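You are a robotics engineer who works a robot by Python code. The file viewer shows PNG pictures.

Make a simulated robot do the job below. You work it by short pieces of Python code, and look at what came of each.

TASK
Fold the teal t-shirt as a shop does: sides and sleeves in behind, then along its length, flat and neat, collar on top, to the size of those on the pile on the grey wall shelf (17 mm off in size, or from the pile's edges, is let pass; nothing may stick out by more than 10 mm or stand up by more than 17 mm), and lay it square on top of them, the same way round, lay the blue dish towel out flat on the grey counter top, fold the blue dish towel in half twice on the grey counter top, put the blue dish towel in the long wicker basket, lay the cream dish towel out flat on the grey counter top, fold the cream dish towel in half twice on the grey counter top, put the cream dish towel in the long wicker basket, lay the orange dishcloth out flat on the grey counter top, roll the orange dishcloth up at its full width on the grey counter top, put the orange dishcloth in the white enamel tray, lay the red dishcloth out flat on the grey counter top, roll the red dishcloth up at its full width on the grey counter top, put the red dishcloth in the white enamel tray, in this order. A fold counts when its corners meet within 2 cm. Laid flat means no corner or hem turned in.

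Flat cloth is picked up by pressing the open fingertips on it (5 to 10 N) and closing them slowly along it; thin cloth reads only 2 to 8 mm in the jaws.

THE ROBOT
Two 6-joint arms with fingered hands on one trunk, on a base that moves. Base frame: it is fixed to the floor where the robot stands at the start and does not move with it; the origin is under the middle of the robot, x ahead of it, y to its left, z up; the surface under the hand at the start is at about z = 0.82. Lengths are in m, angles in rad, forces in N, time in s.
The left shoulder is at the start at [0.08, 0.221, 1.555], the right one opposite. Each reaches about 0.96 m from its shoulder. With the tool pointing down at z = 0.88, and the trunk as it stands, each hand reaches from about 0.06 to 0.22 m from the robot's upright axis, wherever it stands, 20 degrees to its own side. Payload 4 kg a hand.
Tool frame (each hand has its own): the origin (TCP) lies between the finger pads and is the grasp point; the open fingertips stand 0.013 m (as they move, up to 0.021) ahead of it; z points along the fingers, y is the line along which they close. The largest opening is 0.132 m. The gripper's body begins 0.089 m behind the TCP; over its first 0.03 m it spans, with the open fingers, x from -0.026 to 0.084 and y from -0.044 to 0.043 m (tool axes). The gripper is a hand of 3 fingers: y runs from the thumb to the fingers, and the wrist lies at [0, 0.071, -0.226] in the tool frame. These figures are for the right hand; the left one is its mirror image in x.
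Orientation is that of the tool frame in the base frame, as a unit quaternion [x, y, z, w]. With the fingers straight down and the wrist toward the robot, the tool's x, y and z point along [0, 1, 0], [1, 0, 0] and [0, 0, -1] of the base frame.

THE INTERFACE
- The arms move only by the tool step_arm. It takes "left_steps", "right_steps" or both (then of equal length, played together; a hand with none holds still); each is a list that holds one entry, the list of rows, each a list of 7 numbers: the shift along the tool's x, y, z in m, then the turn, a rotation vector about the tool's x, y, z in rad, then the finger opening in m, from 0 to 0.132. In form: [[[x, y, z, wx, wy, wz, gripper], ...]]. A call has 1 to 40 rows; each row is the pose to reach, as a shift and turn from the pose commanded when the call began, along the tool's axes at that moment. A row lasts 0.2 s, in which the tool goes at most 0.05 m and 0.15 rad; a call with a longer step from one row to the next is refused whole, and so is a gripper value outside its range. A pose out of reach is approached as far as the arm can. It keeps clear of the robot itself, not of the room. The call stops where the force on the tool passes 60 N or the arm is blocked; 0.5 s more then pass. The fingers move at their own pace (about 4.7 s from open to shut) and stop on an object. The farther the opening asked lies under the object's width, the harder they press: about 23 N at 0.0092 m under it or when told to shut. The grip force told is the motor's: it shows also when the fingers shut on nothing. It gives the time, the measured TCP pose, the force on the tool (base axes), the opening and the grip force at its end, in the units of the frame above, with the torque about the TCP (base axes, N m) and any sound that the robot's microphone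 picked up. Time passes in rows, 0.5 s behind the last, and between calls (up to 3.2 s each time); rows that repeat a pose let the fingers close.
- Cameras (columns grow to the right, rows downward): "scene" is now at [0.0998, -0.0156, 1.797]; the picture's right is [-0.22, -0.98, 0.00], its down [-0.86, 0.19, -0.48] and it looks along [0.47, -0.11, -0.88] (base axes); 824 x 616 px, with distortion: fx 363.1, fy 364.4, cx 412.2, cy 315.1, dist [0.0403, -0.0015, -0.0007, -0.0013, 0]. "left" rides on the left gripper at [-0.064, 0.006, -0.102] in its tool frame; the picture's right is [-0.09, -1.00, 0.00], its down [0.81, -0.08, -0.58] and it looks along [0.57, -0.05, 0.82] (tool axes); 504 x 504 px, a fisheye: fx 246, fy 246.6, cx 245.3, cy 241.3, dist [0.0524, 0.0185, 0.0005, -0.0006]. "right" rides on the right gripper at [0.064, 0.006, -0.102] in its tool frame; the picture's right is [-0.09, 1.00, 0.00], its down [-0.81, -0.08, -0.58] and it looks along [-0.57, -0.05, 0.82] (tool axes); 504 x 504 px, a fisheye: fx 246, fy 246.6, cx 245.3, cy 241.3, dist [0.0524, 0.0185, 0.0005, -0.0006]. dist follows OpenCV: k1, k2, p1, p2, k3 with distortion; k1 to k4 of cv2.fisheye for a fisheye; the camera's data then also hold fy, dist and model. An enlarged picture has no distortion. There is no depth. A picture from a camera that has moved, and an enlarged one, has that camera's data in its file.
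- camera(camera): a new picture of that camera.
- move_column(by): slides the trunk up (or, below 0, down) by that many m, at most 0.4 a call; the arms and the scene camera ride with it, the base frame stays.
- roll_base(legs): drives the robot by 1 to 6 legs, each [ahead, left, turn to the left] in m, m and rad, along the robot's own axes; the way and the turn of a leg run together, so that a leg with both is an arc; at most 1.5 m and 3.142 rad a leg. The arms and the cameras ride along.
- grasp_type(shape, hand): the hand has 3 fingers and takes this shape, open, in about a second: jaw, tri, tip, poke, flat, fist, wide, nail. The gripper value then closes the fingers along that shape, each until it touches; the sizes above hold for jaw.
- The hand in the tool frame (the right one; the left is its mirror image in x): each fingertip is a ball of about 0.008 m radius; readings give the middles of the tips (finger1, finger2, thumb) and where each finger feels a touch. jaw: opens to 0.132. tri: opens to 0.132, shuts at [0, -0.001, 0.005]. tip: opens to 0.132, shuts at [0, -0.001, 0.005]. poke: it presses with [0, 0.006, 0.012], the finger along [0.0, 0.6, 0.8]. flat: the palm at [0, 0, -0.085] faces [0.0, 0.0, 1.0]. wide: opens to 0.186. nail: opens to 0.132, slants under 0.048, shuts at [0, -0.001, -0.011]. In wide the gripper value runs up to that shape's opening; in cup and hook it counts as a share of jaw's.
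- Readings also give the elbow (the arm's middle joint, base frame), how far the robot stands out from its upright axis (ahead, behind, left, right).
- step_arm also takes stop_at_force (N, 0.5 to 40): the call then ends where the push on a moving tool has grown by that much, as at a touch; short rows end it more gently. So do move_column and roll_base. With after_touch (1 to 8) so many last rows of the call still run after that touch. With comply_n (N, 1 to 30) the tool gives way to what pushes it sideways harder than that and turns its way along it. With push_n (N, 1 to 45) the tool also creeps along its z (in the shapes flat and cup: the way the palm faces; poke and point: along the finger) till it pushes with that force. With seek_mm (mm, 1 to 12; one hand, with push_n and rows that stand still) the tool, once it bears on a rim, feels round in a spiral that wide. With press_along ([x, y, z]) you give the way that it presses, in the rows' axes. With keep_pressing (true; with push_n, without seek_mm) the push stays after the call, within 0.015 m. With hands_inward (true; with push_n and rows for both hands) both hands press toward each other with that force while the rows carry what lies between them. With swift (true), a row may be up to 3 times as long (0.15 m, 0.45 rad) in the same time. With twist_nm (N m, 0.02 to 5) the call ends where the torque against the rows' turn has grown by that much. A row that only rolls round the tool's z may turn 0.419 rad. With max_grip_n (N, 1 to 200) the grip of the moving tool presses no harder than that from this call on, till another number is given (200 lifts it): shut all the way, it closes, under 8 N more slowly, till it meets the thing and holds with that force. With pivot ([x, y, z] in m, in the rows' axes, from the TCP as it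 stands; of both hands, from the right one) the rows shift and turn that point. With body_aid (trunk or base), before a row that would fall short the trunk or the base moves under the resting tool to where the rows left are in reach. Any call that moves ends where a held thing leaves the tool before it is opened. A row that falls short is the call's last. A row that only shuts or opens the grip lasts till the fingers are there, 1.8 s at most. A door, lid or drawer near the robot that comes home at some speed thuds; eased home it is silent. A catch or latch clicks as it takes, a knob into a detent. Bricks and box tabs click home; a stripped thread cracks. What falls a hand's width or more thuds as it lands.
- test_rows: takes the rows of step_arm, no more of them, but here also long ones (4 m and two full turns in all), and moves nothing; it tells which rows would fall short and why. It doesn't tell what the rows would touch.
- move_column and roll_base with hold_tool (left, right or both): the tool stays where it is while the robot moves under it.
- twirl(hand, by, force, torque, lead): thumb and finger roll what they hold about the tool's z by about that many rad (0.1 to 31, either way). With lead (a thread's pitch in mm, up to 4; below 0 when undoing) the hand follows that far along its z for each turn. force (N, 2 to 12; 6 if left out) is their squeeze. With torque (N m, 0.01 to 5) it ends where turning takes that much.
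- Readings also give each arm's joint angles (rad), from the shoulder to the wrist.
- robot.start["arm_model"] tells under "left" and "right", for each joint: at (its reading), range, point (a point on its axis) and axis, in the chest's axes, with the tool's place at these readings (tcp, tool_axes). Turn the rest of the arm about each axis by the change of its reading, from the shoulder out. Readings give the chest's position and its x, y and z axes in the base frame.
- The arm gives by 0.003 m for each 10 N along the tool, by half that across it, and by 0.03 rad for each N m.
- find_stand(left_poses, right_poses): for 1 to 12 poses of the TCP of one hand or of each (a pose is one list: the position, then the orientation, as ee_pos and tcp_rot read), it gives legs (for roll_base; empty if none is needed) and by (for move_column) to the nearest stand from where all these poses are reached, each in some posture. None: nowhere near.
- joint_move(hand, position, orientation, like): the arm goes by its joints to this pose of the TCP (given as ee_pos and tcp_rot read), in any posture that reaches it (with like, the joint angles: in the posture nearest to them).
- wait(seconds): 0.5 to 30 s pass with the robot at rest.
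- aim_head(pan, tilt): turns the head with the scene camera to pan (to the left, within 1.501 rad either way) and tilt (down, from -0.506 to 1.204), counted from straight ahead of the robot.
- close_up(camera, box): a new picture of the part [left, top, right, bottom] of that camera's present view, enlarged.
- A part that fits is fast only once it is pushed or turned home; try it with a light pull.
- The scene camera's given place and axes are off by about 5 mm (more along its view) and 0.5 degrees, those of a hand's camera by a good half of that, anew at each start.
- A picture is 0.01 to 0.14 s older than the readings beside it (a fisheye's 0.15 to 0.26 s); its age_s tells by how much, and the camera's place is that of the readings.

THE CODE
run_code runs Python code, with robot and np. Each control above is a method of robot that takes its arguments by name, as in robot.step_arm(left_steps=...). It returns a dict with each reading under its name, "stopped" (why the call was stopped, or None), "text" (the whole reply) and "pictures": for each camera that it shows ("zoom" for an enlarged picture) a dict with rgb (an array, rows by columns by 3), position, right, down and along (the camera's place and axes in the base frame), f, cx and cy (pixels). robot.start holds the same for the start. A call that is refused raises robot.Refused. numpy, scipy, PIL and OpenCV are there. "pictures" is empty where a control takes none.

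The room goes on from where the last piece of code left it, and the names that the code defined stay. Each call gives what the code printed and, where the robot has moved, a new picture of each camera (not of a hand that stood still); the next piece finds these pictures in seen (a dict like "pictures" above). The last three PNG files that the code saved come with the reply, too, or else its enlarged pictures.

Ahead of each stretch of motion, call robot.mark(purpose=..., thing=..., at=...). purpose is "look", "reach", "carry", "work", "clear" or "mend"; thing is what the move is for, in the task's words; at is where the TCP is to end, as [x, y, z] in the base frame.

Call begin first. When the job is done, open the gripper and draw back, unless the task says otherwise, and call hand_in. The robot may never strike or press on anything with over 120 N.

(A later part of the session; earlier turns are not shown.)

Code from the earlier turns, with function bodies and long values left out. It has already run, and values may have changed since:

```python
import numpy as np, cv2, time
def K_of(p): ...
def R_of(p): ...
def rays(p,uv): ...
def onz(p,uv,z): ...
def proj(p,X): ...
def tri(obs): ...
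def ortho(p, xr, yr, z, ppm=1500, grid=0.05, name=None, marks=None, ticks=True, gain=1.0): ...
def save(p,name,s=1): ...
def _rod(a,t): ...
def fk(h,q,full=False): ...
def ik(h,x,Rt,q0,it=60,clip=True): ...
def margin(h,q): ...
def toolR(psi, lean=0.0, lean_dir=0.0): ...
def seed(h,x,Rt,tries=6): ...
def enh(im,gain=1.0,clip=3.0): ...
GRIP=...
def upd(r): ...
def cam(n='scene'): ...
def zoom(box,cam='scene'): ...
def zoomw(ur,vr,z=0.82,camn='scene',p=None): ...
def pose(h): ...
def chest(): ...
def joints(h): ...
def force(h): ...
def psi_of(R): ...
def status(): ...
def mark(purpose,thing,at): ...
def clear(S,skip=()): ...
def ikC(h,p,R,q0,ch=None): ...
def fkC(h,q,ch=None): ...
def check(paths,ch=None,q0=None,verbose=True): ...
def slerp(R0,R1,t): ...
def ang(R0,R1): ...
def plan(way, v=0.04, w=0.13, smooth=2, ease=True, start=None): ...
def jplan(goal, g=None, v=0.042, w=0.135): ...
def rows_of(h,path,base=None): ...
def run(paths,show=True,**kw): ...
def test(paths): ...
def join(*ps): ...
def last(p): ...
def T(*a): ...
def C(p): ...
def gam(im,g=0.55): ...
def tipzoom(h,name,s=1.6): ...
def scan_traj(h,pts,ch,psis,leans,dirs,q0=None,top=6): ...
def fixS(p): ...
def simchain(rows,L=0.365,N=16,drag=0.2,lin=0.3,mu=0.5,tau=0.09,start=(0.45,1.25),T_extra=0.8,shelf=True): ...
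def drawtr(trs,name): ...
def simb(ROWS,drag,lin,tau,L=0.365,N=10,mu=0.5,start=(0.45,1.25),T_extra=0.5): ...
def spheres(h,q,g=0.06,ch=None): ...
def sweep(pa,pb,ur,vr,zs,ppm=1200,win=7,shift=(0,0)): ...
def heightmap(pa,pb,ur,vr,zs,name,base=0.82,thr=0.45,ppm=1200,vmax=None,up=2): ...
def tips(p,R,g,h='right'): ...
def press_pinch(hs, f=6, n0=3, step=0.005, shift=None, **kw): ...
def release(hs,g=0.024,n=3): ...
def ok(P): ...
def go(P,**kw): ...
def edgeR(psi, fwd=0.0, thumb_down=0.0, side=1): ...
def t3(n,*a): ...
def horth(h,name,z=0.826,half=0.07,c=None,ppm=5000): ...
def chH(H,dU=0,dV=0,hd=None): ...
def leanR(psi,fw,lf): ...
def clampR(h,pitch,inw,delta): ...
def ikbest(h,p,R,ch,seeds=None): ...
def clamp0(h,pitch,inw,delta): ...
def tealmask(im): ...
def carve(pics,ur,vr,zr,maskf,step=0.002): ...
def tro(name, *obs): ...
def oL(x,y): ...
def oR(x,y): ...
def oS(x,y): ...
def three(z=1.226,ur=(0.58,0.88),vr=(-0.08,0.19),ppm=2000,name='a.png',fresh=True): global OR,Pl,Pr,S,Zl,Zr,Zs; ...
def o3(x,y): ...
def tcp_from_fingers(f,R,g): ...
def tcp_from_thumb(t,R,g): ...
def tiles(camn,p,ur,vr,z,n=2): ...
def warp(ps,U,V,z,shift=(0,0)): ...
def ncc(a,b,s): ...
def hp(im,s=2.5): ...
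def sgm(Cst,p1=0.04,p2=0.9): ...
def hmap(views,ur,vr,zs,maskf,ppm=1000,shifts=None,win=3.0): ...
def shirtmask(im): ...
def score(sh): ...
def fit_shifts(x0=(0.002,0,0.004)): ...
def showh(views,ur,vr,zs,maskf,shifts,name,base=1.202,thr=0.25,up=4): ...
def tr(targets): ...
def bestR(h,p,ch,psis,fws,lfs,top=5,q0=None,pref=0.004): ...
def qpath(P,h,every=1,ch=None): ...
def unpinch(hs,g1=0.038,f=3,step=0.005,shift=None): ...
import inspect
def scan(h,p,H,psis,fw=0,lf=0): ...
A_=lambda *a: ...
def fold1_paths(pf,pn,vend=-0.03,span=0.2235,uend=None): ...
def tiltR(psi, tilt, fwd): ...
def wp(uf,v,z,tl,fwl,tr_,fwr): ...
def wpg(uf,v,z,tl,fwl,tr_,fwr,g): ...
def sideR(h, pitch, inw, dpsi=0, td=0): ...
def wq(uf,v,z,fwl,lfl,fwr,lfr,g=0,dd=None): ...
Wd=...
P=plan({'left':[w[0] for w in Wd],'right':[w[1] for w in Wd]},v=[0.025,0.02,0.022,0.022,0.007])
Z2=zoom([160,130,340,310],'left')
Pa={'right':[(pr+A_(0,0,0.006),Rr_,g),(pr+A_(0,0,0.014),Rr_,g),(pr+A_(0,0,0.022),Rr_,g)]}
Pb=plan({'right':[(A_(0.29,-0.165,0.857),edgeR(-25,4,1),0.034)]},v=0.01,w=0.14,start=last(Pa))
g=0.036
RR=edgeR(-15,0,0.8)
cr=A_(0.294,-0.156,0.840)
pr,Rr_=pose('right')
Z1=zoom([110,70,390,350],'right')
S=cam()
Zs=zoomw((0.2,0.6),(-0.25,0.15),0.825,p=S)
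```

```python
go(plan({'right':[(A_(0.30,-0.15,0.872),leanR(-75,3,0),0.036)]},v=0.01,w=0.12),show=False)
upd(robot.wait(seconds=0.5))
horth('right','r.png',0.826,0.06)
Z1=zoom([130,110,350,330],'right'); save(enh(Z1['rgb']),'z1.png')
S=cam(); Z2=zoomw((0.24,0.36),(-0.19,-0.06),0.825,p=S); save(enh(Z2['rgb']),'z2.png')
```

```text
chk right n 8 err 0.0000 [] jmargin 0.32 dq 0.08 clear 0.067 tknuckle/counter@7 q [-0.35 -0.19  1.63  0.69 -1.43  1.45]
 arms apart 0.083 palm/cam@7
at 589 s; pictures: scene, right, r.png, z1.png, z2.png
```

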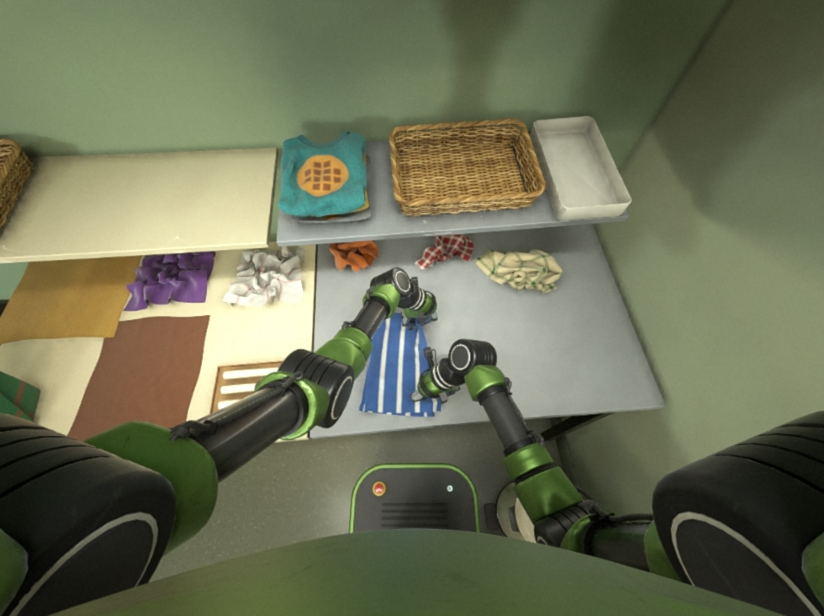

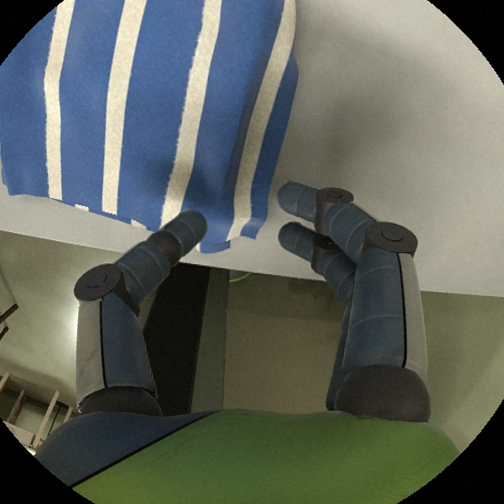

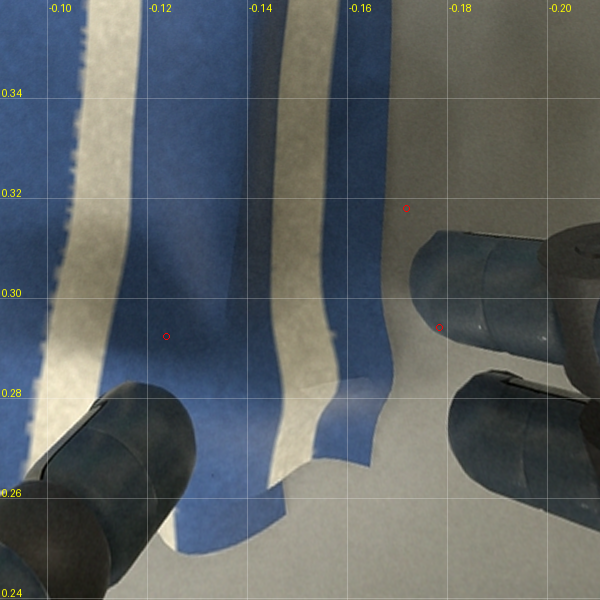

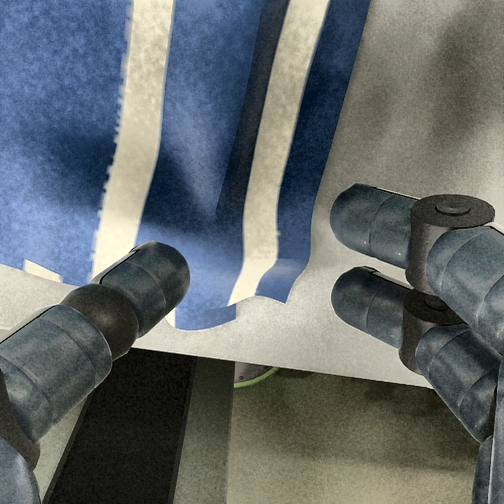

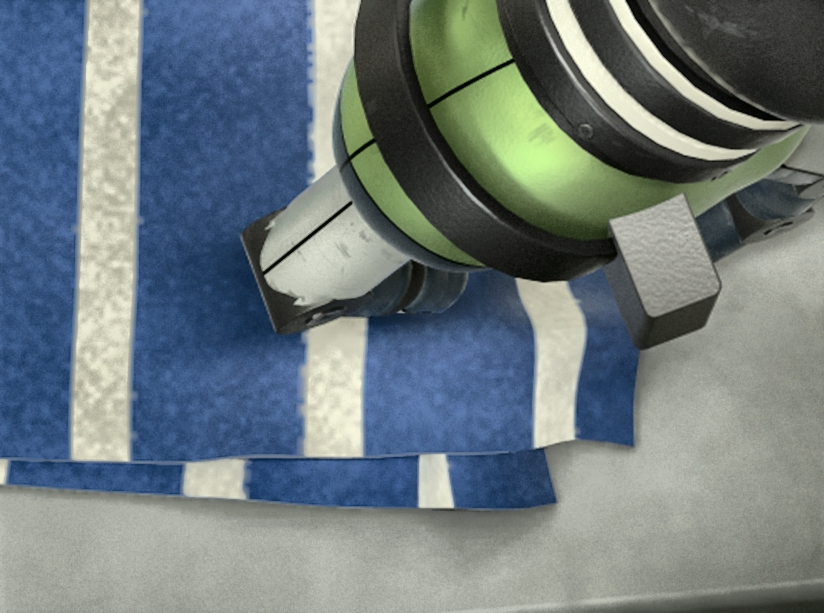

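```python
g=0.036; RR=edgeR(-15,0,0.8); cr=A_(0.302,-0.162,0.840)
print(tips(cr,RR,g))
go(plan({'right':[(cr+A_(0,0,0.012),edgeR(-20,1,0.8),g),(cr,RR,g)]},v=[0.008,0.006],w=0.14),show=False)
press_pinch(['right'],f=6,step=0.004)
pr,Rr_=pose('right')
go(plan({'right':[(pr+A_(0,0.003,0.02),leanR(-22,5,0),0),(pr+A_(0.006,0.015,0.075),leanR(-45,10,0),0)]},v=0.01))
Z1=zoom([110,70,390,350],'right'); save(enh(Z1['rgb']),'z2.png')
Z1=zoom([150,200,350,440],'left'); save(enh(Z1['rgb']),'z1.png')
S=cam(); Zs=zoomw((0.2,0.6),(-0.25,0.15),0.825,p=S); ortho(Zs,(0.2,0.62),(-0.25,0.15),0.823,2000,name='a.png')
```

```text
[array([ 0.3303, -0.1572,  0.8354]), array([ 0.3241, -0.1803,  0.8354]), array([ 0.276 , -0.155 ,  0.8356])]
 chk right n 11 err 0.0000 [] jmargin 0.09 dq 0.11 clear 0.035 tknuckle/counter@10 q [-0.41  0.02  1.32  0.38 -1.91  0.6 ]
 arms apart 0.063 fore/wrist@10
left [ 0.5151 -0.131   0.8402] psi 90 z [ 0.04  0.01 -1.  ] F [-1.8 -1.5  0.4] w 0.0067 g 9.1 q [-0.35  0.43  0.75  0.74 -0.98  1.62]
right [ 0.3041 -0.1614  0.8332] psi -15 z [ 0.02 -0.   -1.  ] F [2.9 0.5 5.3] w 0.0099 g 8.9 q [-0.41  0.02  1.31  0.37 -1.89  0.6 ]
chest [-0.0393 -0.0683  1.556 ] hd -5.1 t 596.7 stopped None
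right tips [[0.0118, 0.0099, 0.0037], [-0.0119, 0.0092, 0.0037], [0.0002, -0.007, 0.0005]]
 chk right n 10 err 0.0001 [] jmargin 0.12 dq 0.07 clear 0.030 tknuckle/counter@0 q [-0.4  -0.16  1.72  0.57 -1.72  1.1 ]
 arms apart 0.065 fore/wrist@0
left [ 0.5154 -0.131   0.8403] psi 90 z [ 0.04  0.01 -1.  ] F [-0.7 -1.2  0.5] w 0.0067 g 8.8 q [-0.35  0.43  0.75  0.74 -0.98  1.62]
right [ 0.3087 -0.1464  0.906 ] psi -45 z [ 0.17  0.   -0.99] F [ 1.6  1.3 -0.9] w 0.0042 g 8.9 q [-0.4  -0.17  1.73  0.57 -1.72  1.1 ]
chest [-0.0391 -0.0684  1.556 ] hd -5.1 t 599.2 stopped None
at 599 s; pictures: scene, right, z2.png, z1.png, a.png
```

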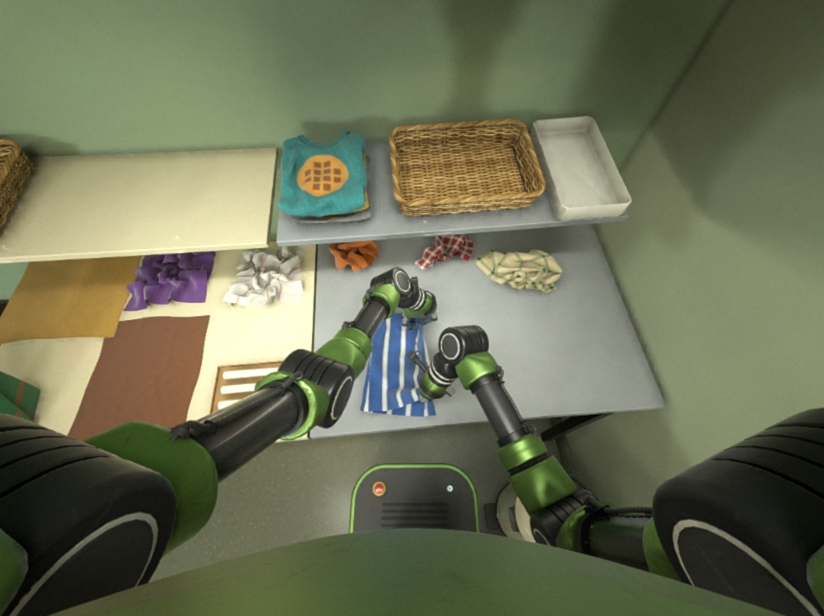

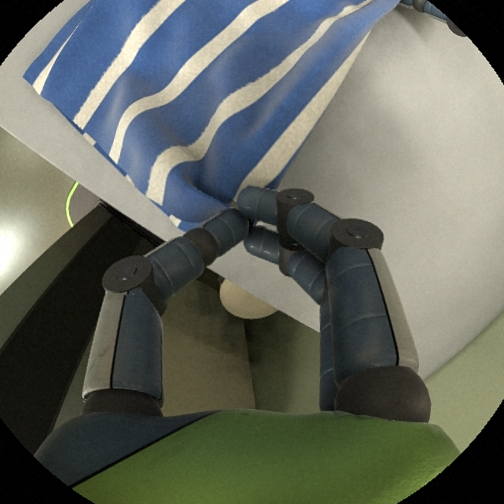

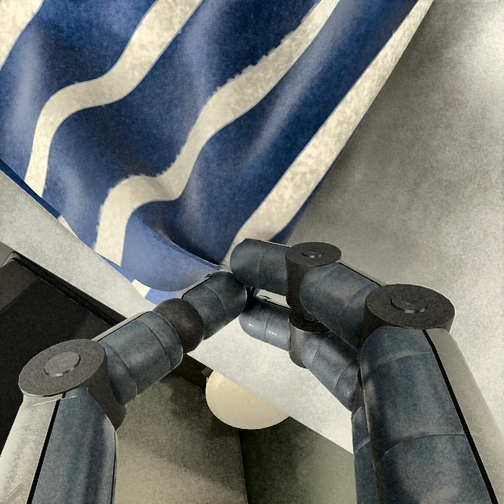

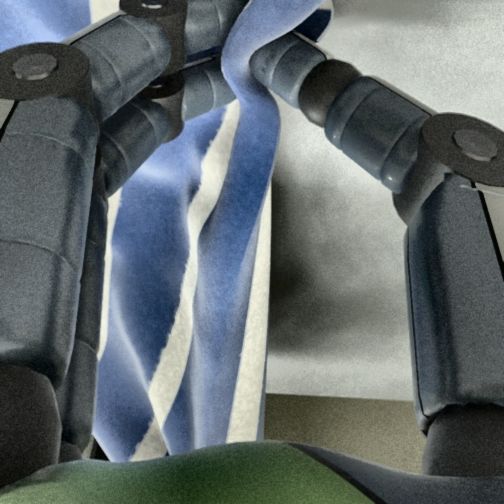

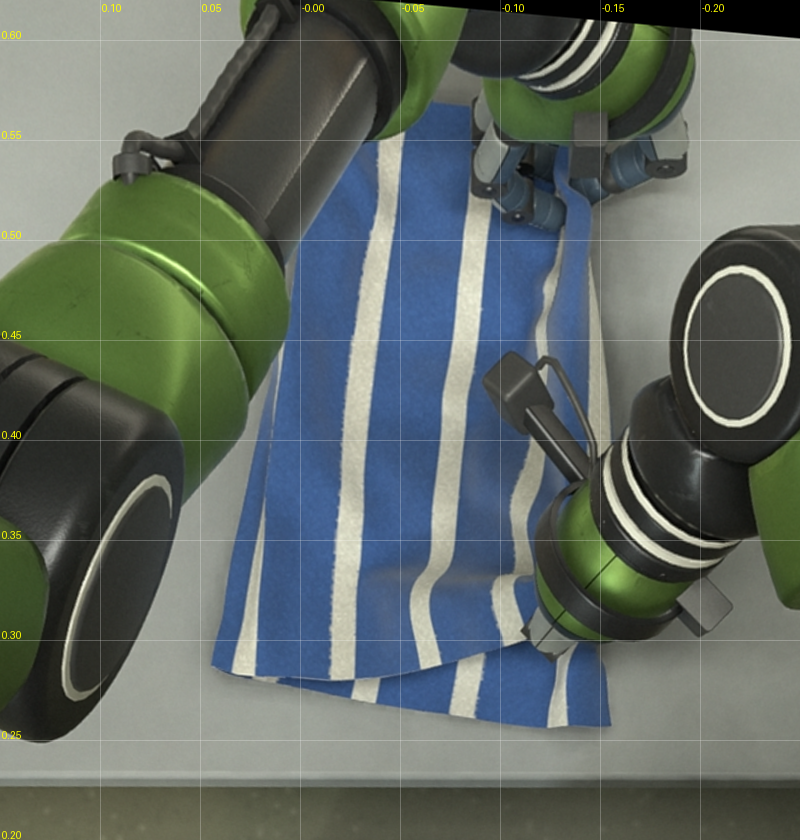

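```python
pl,Rl=pose('left'); pr,Rr_=pose('right')
Pa={'left':[(pl+A_(0,0,0.002),Rl,0.016),(pl+A_(0,0,0.004),Rl,0.026),(pl+A_(0,0,0.006),Rl,0.036)],'right':[(pr,Rr_,0)]*3}
Pb=plan({'left':[(A_(0.51,-0.13,0.885),leanR(90,6,0),0.042),(A_(0.495,-0.125,0.905),leanR(90,4,0),0.045)],
         'right':[(A_(0.312,-0.13,0.93),leanR(-55,6,0),0),(A_(0.312,-0.112,0.965),leanR(-70,2,3),0)]},v=0.012,start=last(Pa))
go(join(Pa,Pb))
Z1=zoom([130,130,370,400],'left'); save(enh(Z1['rgb']),'z1.png')
S=cam(); Zs=zoomw((0.2,0.6),(-0.25,0.15),0.825,p=S); ortho(Zs,(0.2,0.62),(-0.25,0.15),0.823,2000,name='a.png')
```

```text
chk left n 12 err 0.0001 [] jmargin 0.70 dq 0.09 clear 0.031 wrist/shelf@5 q [-0.35  0.25  1.21  0.65 -1.16  1.81]
 chk right n 12 err 0.0001 [] jmargin 0.28 dq 0.08 clear 0.096 tknuckle/counter@0 q [-0.41 -0.14  1.85  0.74 -1.65  1.61]
 arms apart 0.043 fore/cam@11
left [ 0.4954 -0.1245  0.9053] psi 90 z [ 0.07  0.   -1.  ] F [-0.4 -1.   0. ] w 0.0442 g 0.0 q [-0.35  0.25  1.23  0.65 -1.16  1.82]
right [ 0.312  -0.1114  0.9653] psi -70 z [ 0.04  0.05 -1.  ] F [ 1.4  0.8 -0.4] w 0.0032 g 8.6 q [-0.42 -0.15  1.86  0.73 -1.64  1.62]
chest [-0.0393 -0.0682  1.556 ] hd -5.1 t 602.3 stopped None
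at 602 s; pictures: scene, right, left, z1.png, a.png
```

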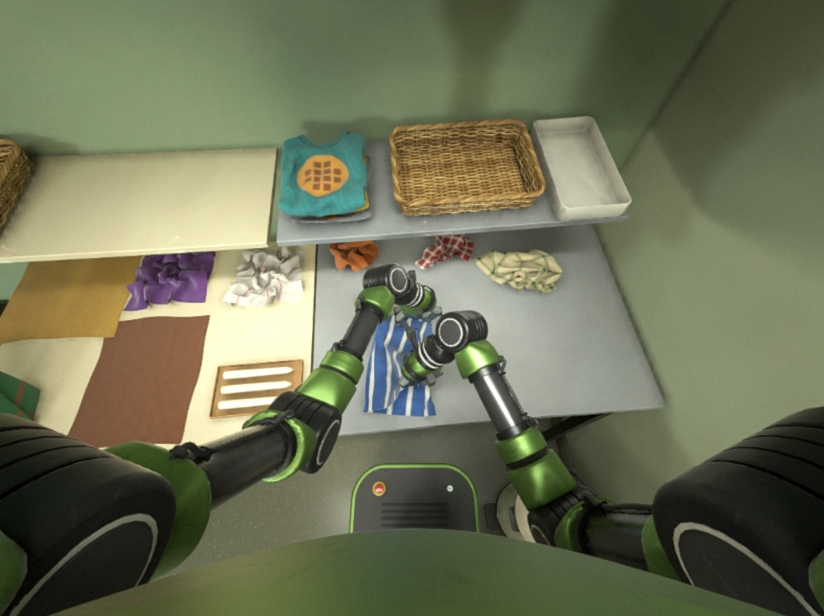

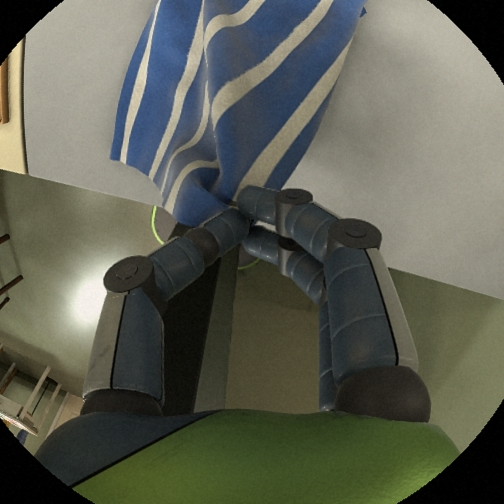

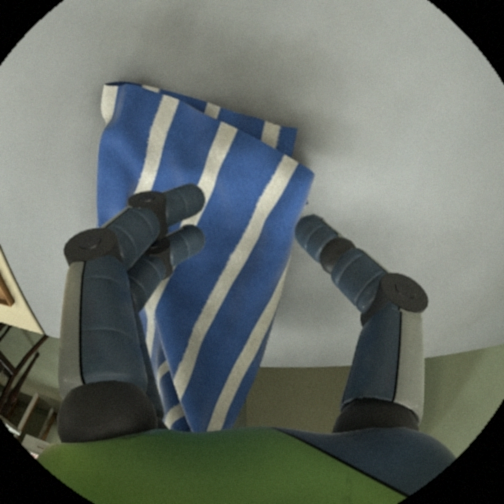

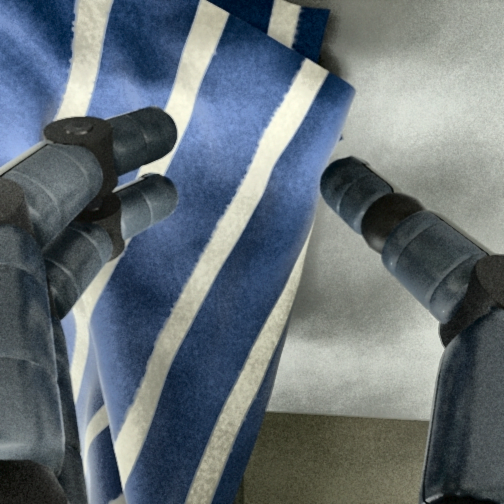

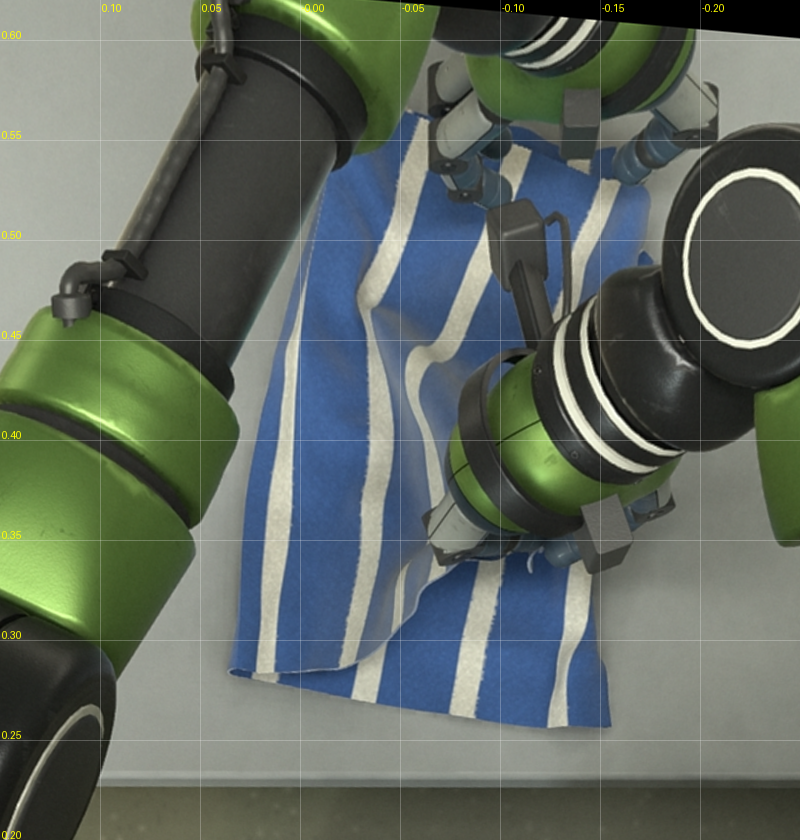

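```python
pl_=cam('left'); pr_=cam('right')
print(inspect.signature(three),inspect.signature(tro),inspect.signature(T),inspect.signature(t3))
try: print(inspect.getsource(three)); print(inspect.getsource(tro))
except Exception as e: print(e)
ortho(pl_,(0.40,0.60),(-0.22,-0.06),0.823,4000,name='l.png',gain=1.1)
ortho(pr_,(0.40,0.60),(-0.22,-0.06),0.823,4000,name='r.png',gain=1.5)
Zs=zoomw((0.40,0.6),(-0.22,-0.06),0.825,p=S); ortho(Zs,(0.40,0.60),(-0.22,-0.06),0.823,4000,name='a.png')
print(pl_['position'],pr_['position'],S['position'])
```

```text
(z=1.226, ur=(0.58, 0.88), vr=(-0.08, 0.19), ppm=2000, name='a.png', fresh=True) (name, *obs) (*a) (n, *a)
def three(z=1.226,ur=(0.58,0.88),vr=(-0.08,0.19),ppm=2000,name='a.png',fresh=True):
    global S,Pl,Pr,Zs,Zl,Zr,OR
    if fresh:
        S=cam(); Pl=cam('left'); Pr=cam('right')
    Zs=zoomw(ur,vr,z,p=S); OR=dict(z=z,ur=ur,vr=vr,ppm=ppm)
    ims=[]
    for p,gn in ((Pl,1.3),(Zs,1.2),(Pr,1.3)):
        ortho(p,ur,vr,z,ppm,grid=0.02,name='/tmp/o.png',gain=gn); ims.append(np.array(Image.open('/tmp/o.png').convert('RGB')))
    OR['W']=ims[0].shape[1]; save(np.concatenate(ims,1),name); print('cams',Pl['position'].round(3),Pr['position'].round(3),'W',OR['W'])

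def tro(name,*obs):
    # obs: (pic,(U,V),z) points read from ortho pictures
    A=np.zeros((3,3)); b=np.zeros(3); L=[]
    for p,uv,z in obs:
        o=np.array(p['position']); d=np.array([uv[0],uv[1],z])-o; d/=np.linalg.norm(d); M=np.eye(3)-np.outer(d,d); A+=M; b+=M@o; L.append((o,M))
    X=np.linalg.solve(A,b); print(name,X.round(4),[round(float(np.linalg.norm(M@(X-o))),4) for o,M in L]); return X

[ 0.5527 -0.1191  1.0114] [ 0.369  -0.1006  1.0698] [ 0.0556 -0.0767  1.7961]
at 602 s; pictures: l.png, r.png, a.png
```

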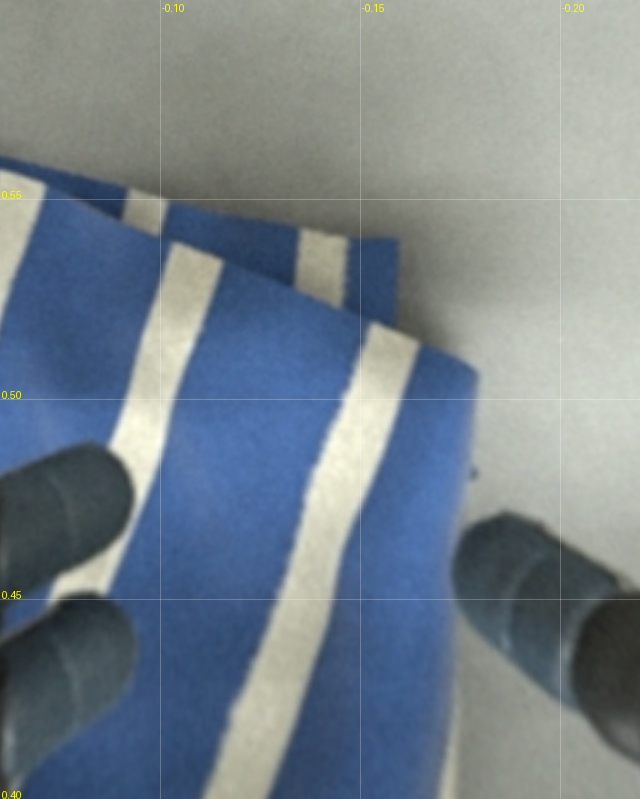

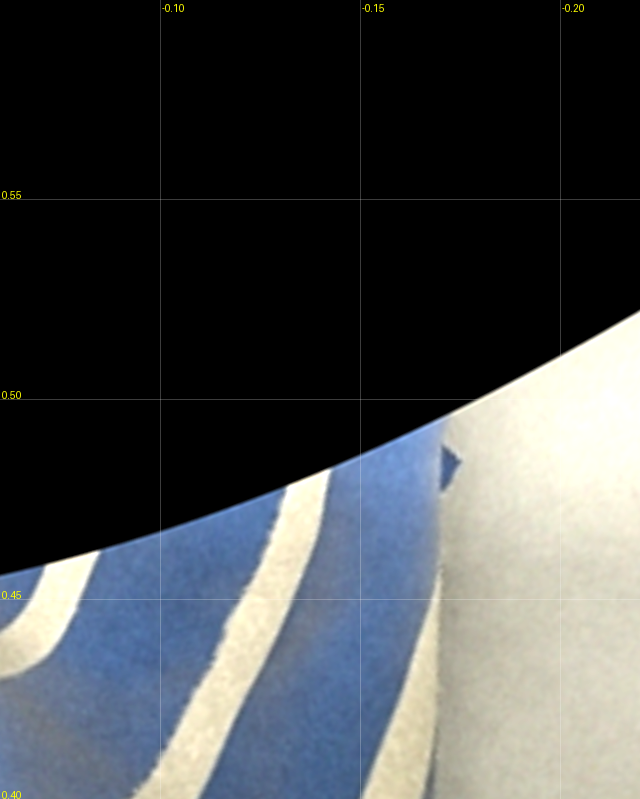

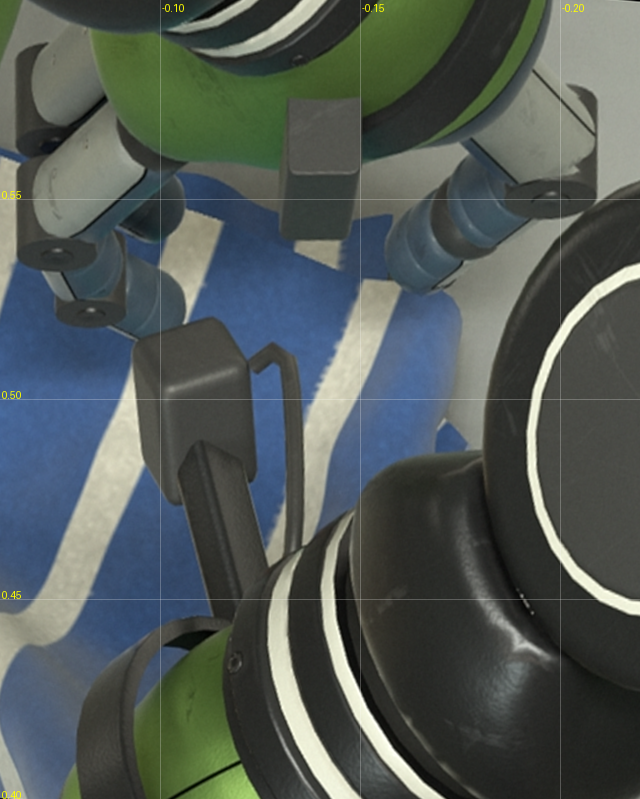

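```python
RL=edgeR(84,0,0); cl=A_(0.484,-0.160,0.8435); g=0.042
P=plan({'left':[(cl+A_(0,0,0.03),RL,g),(cl,RL,g)]},v=0.012)
n=10; Pb={'left':[(cl,RL,g*(1-(i+1)/n)) for i in range(n)]+[(cl,RL,0)]*2}
go(join(P,Pb))
Z2=zoom([160,130,340,310],'left'); save(enh(Z2['rgb']),'z1.png')
pl,Rl=pose('left'); pr,Rr_=pose('right')
go(plan({'left':[(pl+A_(0.014,0.01,0.05),leanR(88,5,0),0)]},v=0.011))
Z2=zoom([110,70,390,350],'left'); save(enh(Z2['rgb']),'z2.png')
```

```text
chk left n 21 err 0.0001 [] jmargin 0.72 dq 0.07 clear 0.031 wrist/shelf@3 q [-0.41  0.43  0.76  0.76 -1.03  1.61]
 arms apart 0.008 fore/cam@8
left [ 0.4838 -0.1605  0.8433] psi 84 z [ 0.01 -0.   -1.  ] F [-0.2 -1.2  0.1] w 0.0048 g 8.8 q [-0.41  0.41  0.79  0.76 -1.04  1.62]
right [ 0.3121 -0.1117  0.9647] psi -70 z [ 0.04  0.05 -1.  ] F [ 1.4  0.4 -0.5] w 0.0032 g 9.1 q [-0.42 -0.15  1.86  0.73 -1.64  1.61]
chest [-0.0392 -0.0684  1.556 ] hd -5.1 t 608.7 stopped None
 chk left n 7 err 0.0000 [] jmargin 0.76 dq 0.07 clear 0.036 wrist/shelf@6 q [-0.4   0.3   1.11  0.66 -1.1   1.78]
 arms apart 0.007 fore/cam@0
left [ 0.498  -0.1506  0.8929] psi 88 z [ 0.08  0.01 -1.  ] F [-0.6 -1.2 -0.4] w 0.0046 g 9.1 q [-0.4   0.3   1.12  0.65 -1.1   1.79]
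right [ 0.3121 -0.1116  0.9647] psi -70 z [ 0.04  0.05 -1.  ] F [ 1.3  0.3 -0.4] w 0.0032 g 9.1 q [-0.42 -0.15  1.86  0.73 -1.64  1.61]
chest [-0.0393 -0.0683  1.556 ] hd -5.1 t 610.7 stopped None
at 611 s; pictures: scene, left, z1.png, z2.png
```

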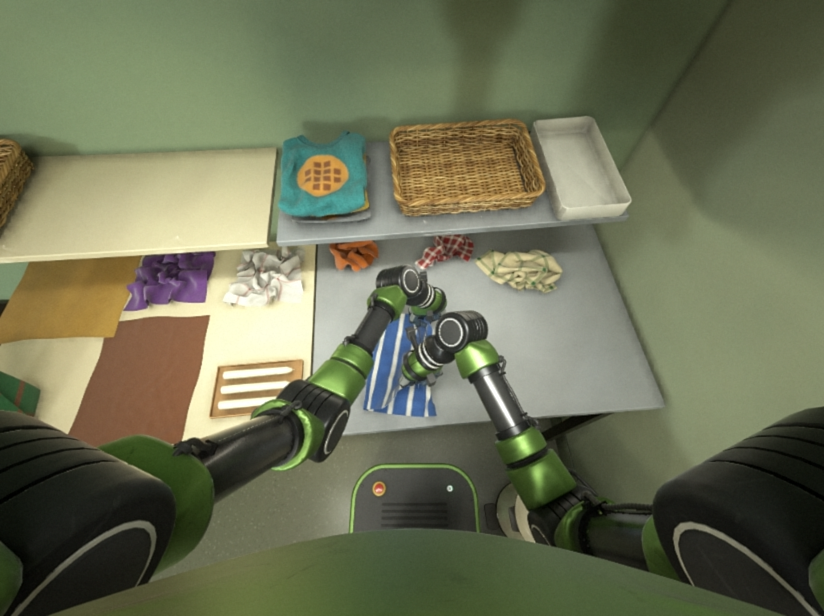

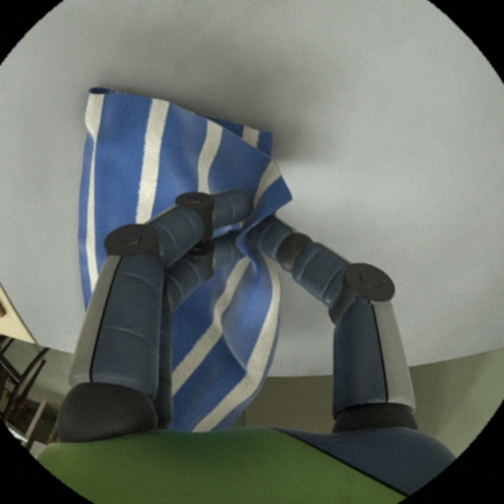

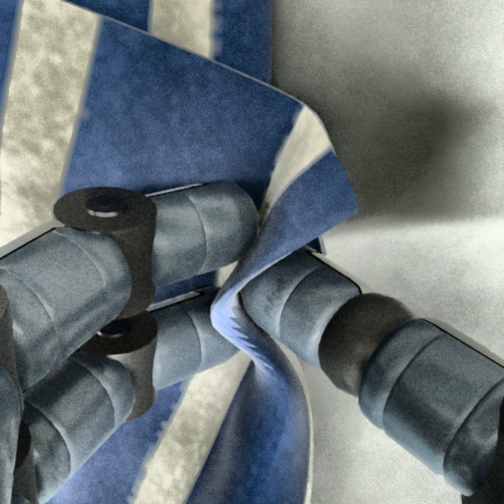

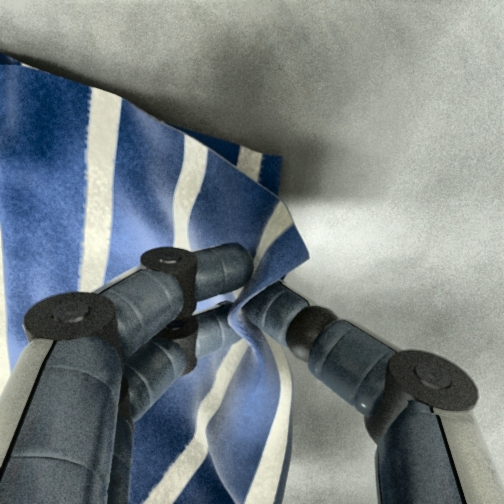

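```python
ch=chH(1.584)
for v,z in ((-0.10,1.12),(-0.2,1.27),(-0.32,1.28),(-0.42,1.28),(-0.38,1.2),(-0.25,1.08)):
    print(v,z)
    bestR('right',A_(0.305,v,z),ch,[-70,-90,-110,-130],[0,15,30,45],[-15,0,15,30],top=3)
    bestR('left',A_(0.51,v,z-0.035),ch,[90],[15,25,35],[-15,0,15],top=2)
```

```text
-0.1 1.12
   right [ 0.305 -0.1    1.12 ] 0.31 -110 0 0 [-0.54 -0.16  2.25  0.47 -1.55  2.49] 0.189 cam/shelf
   right [ 0.305 -0.1    1.12 ] 0.30 -90 0 15 [-0.32 -0.18  2.19  0.93 -1.65  2.06] 0.182 cam/shelf
   right [ 0.305 -0.1    1.12 ] 0.27 -110 0 30 [-0.18 -0.29  2.17  1.11 -1.39  2.17] 0.184 cam/shelf
   left [ 0.51  -0.1    1.085] 0.39 90 15 0 [-0.33  0.16  1.76  0.54 -1.41  1.95] 0.016 cam/shelf
   left [ 0.51  -0.1    1.085] 0.37 90 15 -15 [-0.2   0.11  1.75  0.85 -1.34  1.79] 0.011 cam/shelf
-0.2 1.27
   right [ 0.305 -0.2    1.27 ] -0.01 -110 0 30 [ 0.19 -0.06  2.46  1.34 -1.87  2.53] 0.237 cam/basket
   right [ 0.305 -0.2    1.27 ] -0.04 -110 0 15 [ 0.02  0.01  2.53  1.07 -1.99  2.6 ] 0.245 cam/basket
   right [ 0.305 -0.2    1.27 ] -0.08 -90 15 30 [ 0.23 -0.15  2.51  1.45 -1.92  2.04] 0.261 fknuckle/shelf
   left [ 0.51  -0.2    1.235] 0.37 90 15 -15 [-0.42  0.35  1.89  0.69 -1.48  2.19] 0.072 fknuckle/basket
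   left [ 0.51  -0.2    1.235] 0.35 90 25 0 [-0.57  0.36  1.92  0.32 -1.53  2.18] 0.083 fknuckle/basket
-0.32 1.28
   right [ 0.305 -0.32   1.28 ] -0.05 -130 15 30 [ 0.67 -0.1   2.48  1.46 -1.88  2.48] 0.234 wrist/rwall
   right [ 0.305 -0.32   1.28 ] -0.10 -110 30 30 [ 0.75 -0.18  2.47  1.66 -1.94  1.98] 0.227 wrist/rwall
   right [ 0.305 -0.32   1.28 ] -0.11 -110 45 30 [ 0.85 -0.33  2.46  1.74 -1.88  1.65] 0.234 wrist/rwall
   left [ 0.51  -0.32   1.245] 0.39 90 15 0 [-0.7   0.64  1.52  0.32 -1.48  2.35] 0.081 fknuckle/basket
   left [ 0.51  -0.32   1.245] 0.37 90 15 -15 [-0.62  0.52  1.64  0.55 -1.33  2.28] 0.074 fknuckle/basket
-0.42 1.28
   right [ 0.305 -0.42   1.28 ] -0.06 -130 30 15 [ 0.93 -0.07  2.47  1.48 -1.93  2.11] 0.184 wrist/rwall
   right [ 0.305 -0.42   1.28 ] -0.06 -130 45 30 [ 1.08 -0.16  2.29  1.81 -1.85  1.94] 0.149 wrist/rwall
   right [ 0.305 -0.42   1.28 ] -0.07 -130 45 15 [ 1.05 -0.22  2.45  1.62 -1.83  1.82] 0.188 wrist/rwall
   left [ 0.51  -0.42   1.245] 0.39 90 15 0 [-0.81  0.84  1.14  0.26 -1.28  2.39] 0.081 fknuckle/basket
   left [ 0.51  -0.42   1.245] 0.37 90 15 -15 [-0.75  0.7   1.33  0.48 -1.15  2.31] 0.074 fknuckle/basket
-0.38 1.2
   right [ 0.305 -0.38   1.2  ] 0.03 -130 30 15 [ 0.85 -0.31  2.4   1.34 -1.81  1.81] 0.224 wrist/rwall
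   right [ 0.305 -0.38   1.2  ] 0.03 -130 45 15 [ 0.97 -0.43  2.35  1.52 -1.76  1.51] 0.228 wrist/rwall
   right [ 0.305 -0.38   1.2  ] -0.00 -130 15 15 [ 0.71 -0.17  2.39  1.2  -1.93  2.1 ] 0.221 wrist/rwall
   left [ 0.51  -0.38   1.165] 0.39 90 15 0 [-0.77  0.68  1.19  0.3  -1.2   2.32] 0.047 fknuckle/shelf
   left [ 0.51  -0.38   1.165] 0.37 90 15 -15 [-0.7   0.55  1.34  0.55 -1.06  2.2 ] 0.042 fknuckle/shelf
-0.25 1.08
   right [ 0.305 -0.25   1.08 ] 0.31 -130 15 30 [ 0.44 -0.43  2.12  1.26 -1.52  1.85] 0.221 cam/shelf
   right [ 0.305 -0.25   1.08 ] 0.31 -110 0 0 [-0.   -0.28  2.23  0.68 -1.7   2.01] 0.183 cam/shelf
   right [ 0.305 -0.25   1.08 ] 0.30 -130 0 15 [ 0.18 -0.33  2.21  0.86 -1.55  2.19] 0.196 cam/shelf
   left [ 0.51  -0.25   1.045] 0.35 90 25 0 [-0.65  0.28  1.44  0.32 -0.98  2.07] 0.023 cam/shelf
   left [ 0.51  -0.25   1.045] 0.33 90 25 -15 [-0.55  0.19  1.49  0.69 -0.86  1.81] 0.022 cam/shelf
at 611 s; pictures: none, as the robot has not moved
```

```python
def wq2(uf,v,z,dz,fwl,lfl,psr,fwr,lfr,dd=0.207,dv=0):
    du=np.sqrt(dd**2-dz**2-dv**2)
    return (A_(uf,v+dv,z-dz),leanR(90,fwl,lfl),0),(A_(uf-du,v,z),leanR(psr,fwr,lfr),0)
Wl=[wq2(0.51,-0.085,0.985,0.045,16,0,-65,-2,6,dv=-0.015),wq2(0.512,-0.02,1.07,0.03,22,-6,-70,-4,12),wq2(0.518,0.04,1.155,0.03,22,-10,-75,-4,20)]
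P=plan({'left':[w[0] for w in Wl],'right':[w[1] for w in Wl]},v=0.02)
check(P); check(P,ch=chH(1.584))
```

```text
chk left n 18 err 0.0001 [] jmargin 0.37 dq 0.10 clear 0.012 cam/shelf@9 q [ 0.1   0.07  2.01  0.87 -1.63  1.69]
 chk right n 18 err 0.0000 [] jmargin 0.27 dq 0.05 clear 0.160 fknuckle/counter@0 q [-0.62  0.1   2.05  0.99 -1.64  2.18]
 arms apart 0.022 hand/cam@5
 chk left n 18 err 0.0001 [] jmargin 0.43 dq 0.12 clear 0.012 cam/shelf@9 q [ 0.09  0.04  1.96  0.87 -1.58  1.63]
 chk right n 18 err 0.0000 [] jmargin 0.32 dq 0.09 clear 0.160 fknuckle/counter@0 q [-0.62  0.07  2.    0.99 -1.59  2.11]
 arms apart 0.022 hand/cam@5
at 611 s; pictures: none, as the robot has not moved
```

```python
mark('mend','blue dish towel',Wl[-1][1][0])
go(P,minclear=0.005)
S=cam(); Zs=zoomw((0.2,0.6),(-0.25,0.15),0.825,p=S); ortho(Zs,(0.2,0.62),(-0.25,0.15),0.823,2000,name='a.png')
pl_=cam('left'); pr_=cam('right'); ortho(pl_,(0.2,0.62),(-0.25,0.15),0.823,2000,name='l.png'); ortho(pr_,(0.2,0.62),(-0.25,0.15),0.823,2000,name='r.png')
```

```text
chk left n 18 err 0.0001 [] jmargin 0.37 dq 0.10 clear 0.012 cam/shelf@9 q [ 0.1   0.07  2.01  0.87 -1.63  1.69]
 chk right n 18 err 0.0000 [] jmargin 0.27 dq 0.05 clear 0.160 fknuckle/counter@0 q [-0.62  0.1   2.05  0.99 -1.64  2.18]
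 arms apart 0.022 hand/cam@5
left [0.5166 0.0419 1.1246] psi 88 z [ 0.38 -0.17 -0.91] F [-0.8 -1.2 -0.3] w 0.0046 g 9.4 q [ 0.1   0.05  2.03  0.87 -1.63  1.68]
right [0.3136 0.0408 1.1554] psi -75 z [-0.07  0.34 -0.94] F [1.8 0.3 1.3] w 0.0014 g 8.6 q [-0.62  0.09  2.06  0.99 -1.63  2.18]
chest [-0.0393 -0.0671  1.556 ] hd -5.1 t 615.0 stopped None
at 616 s; pictures: scene, right, left, a.png, l.png, r.png
```

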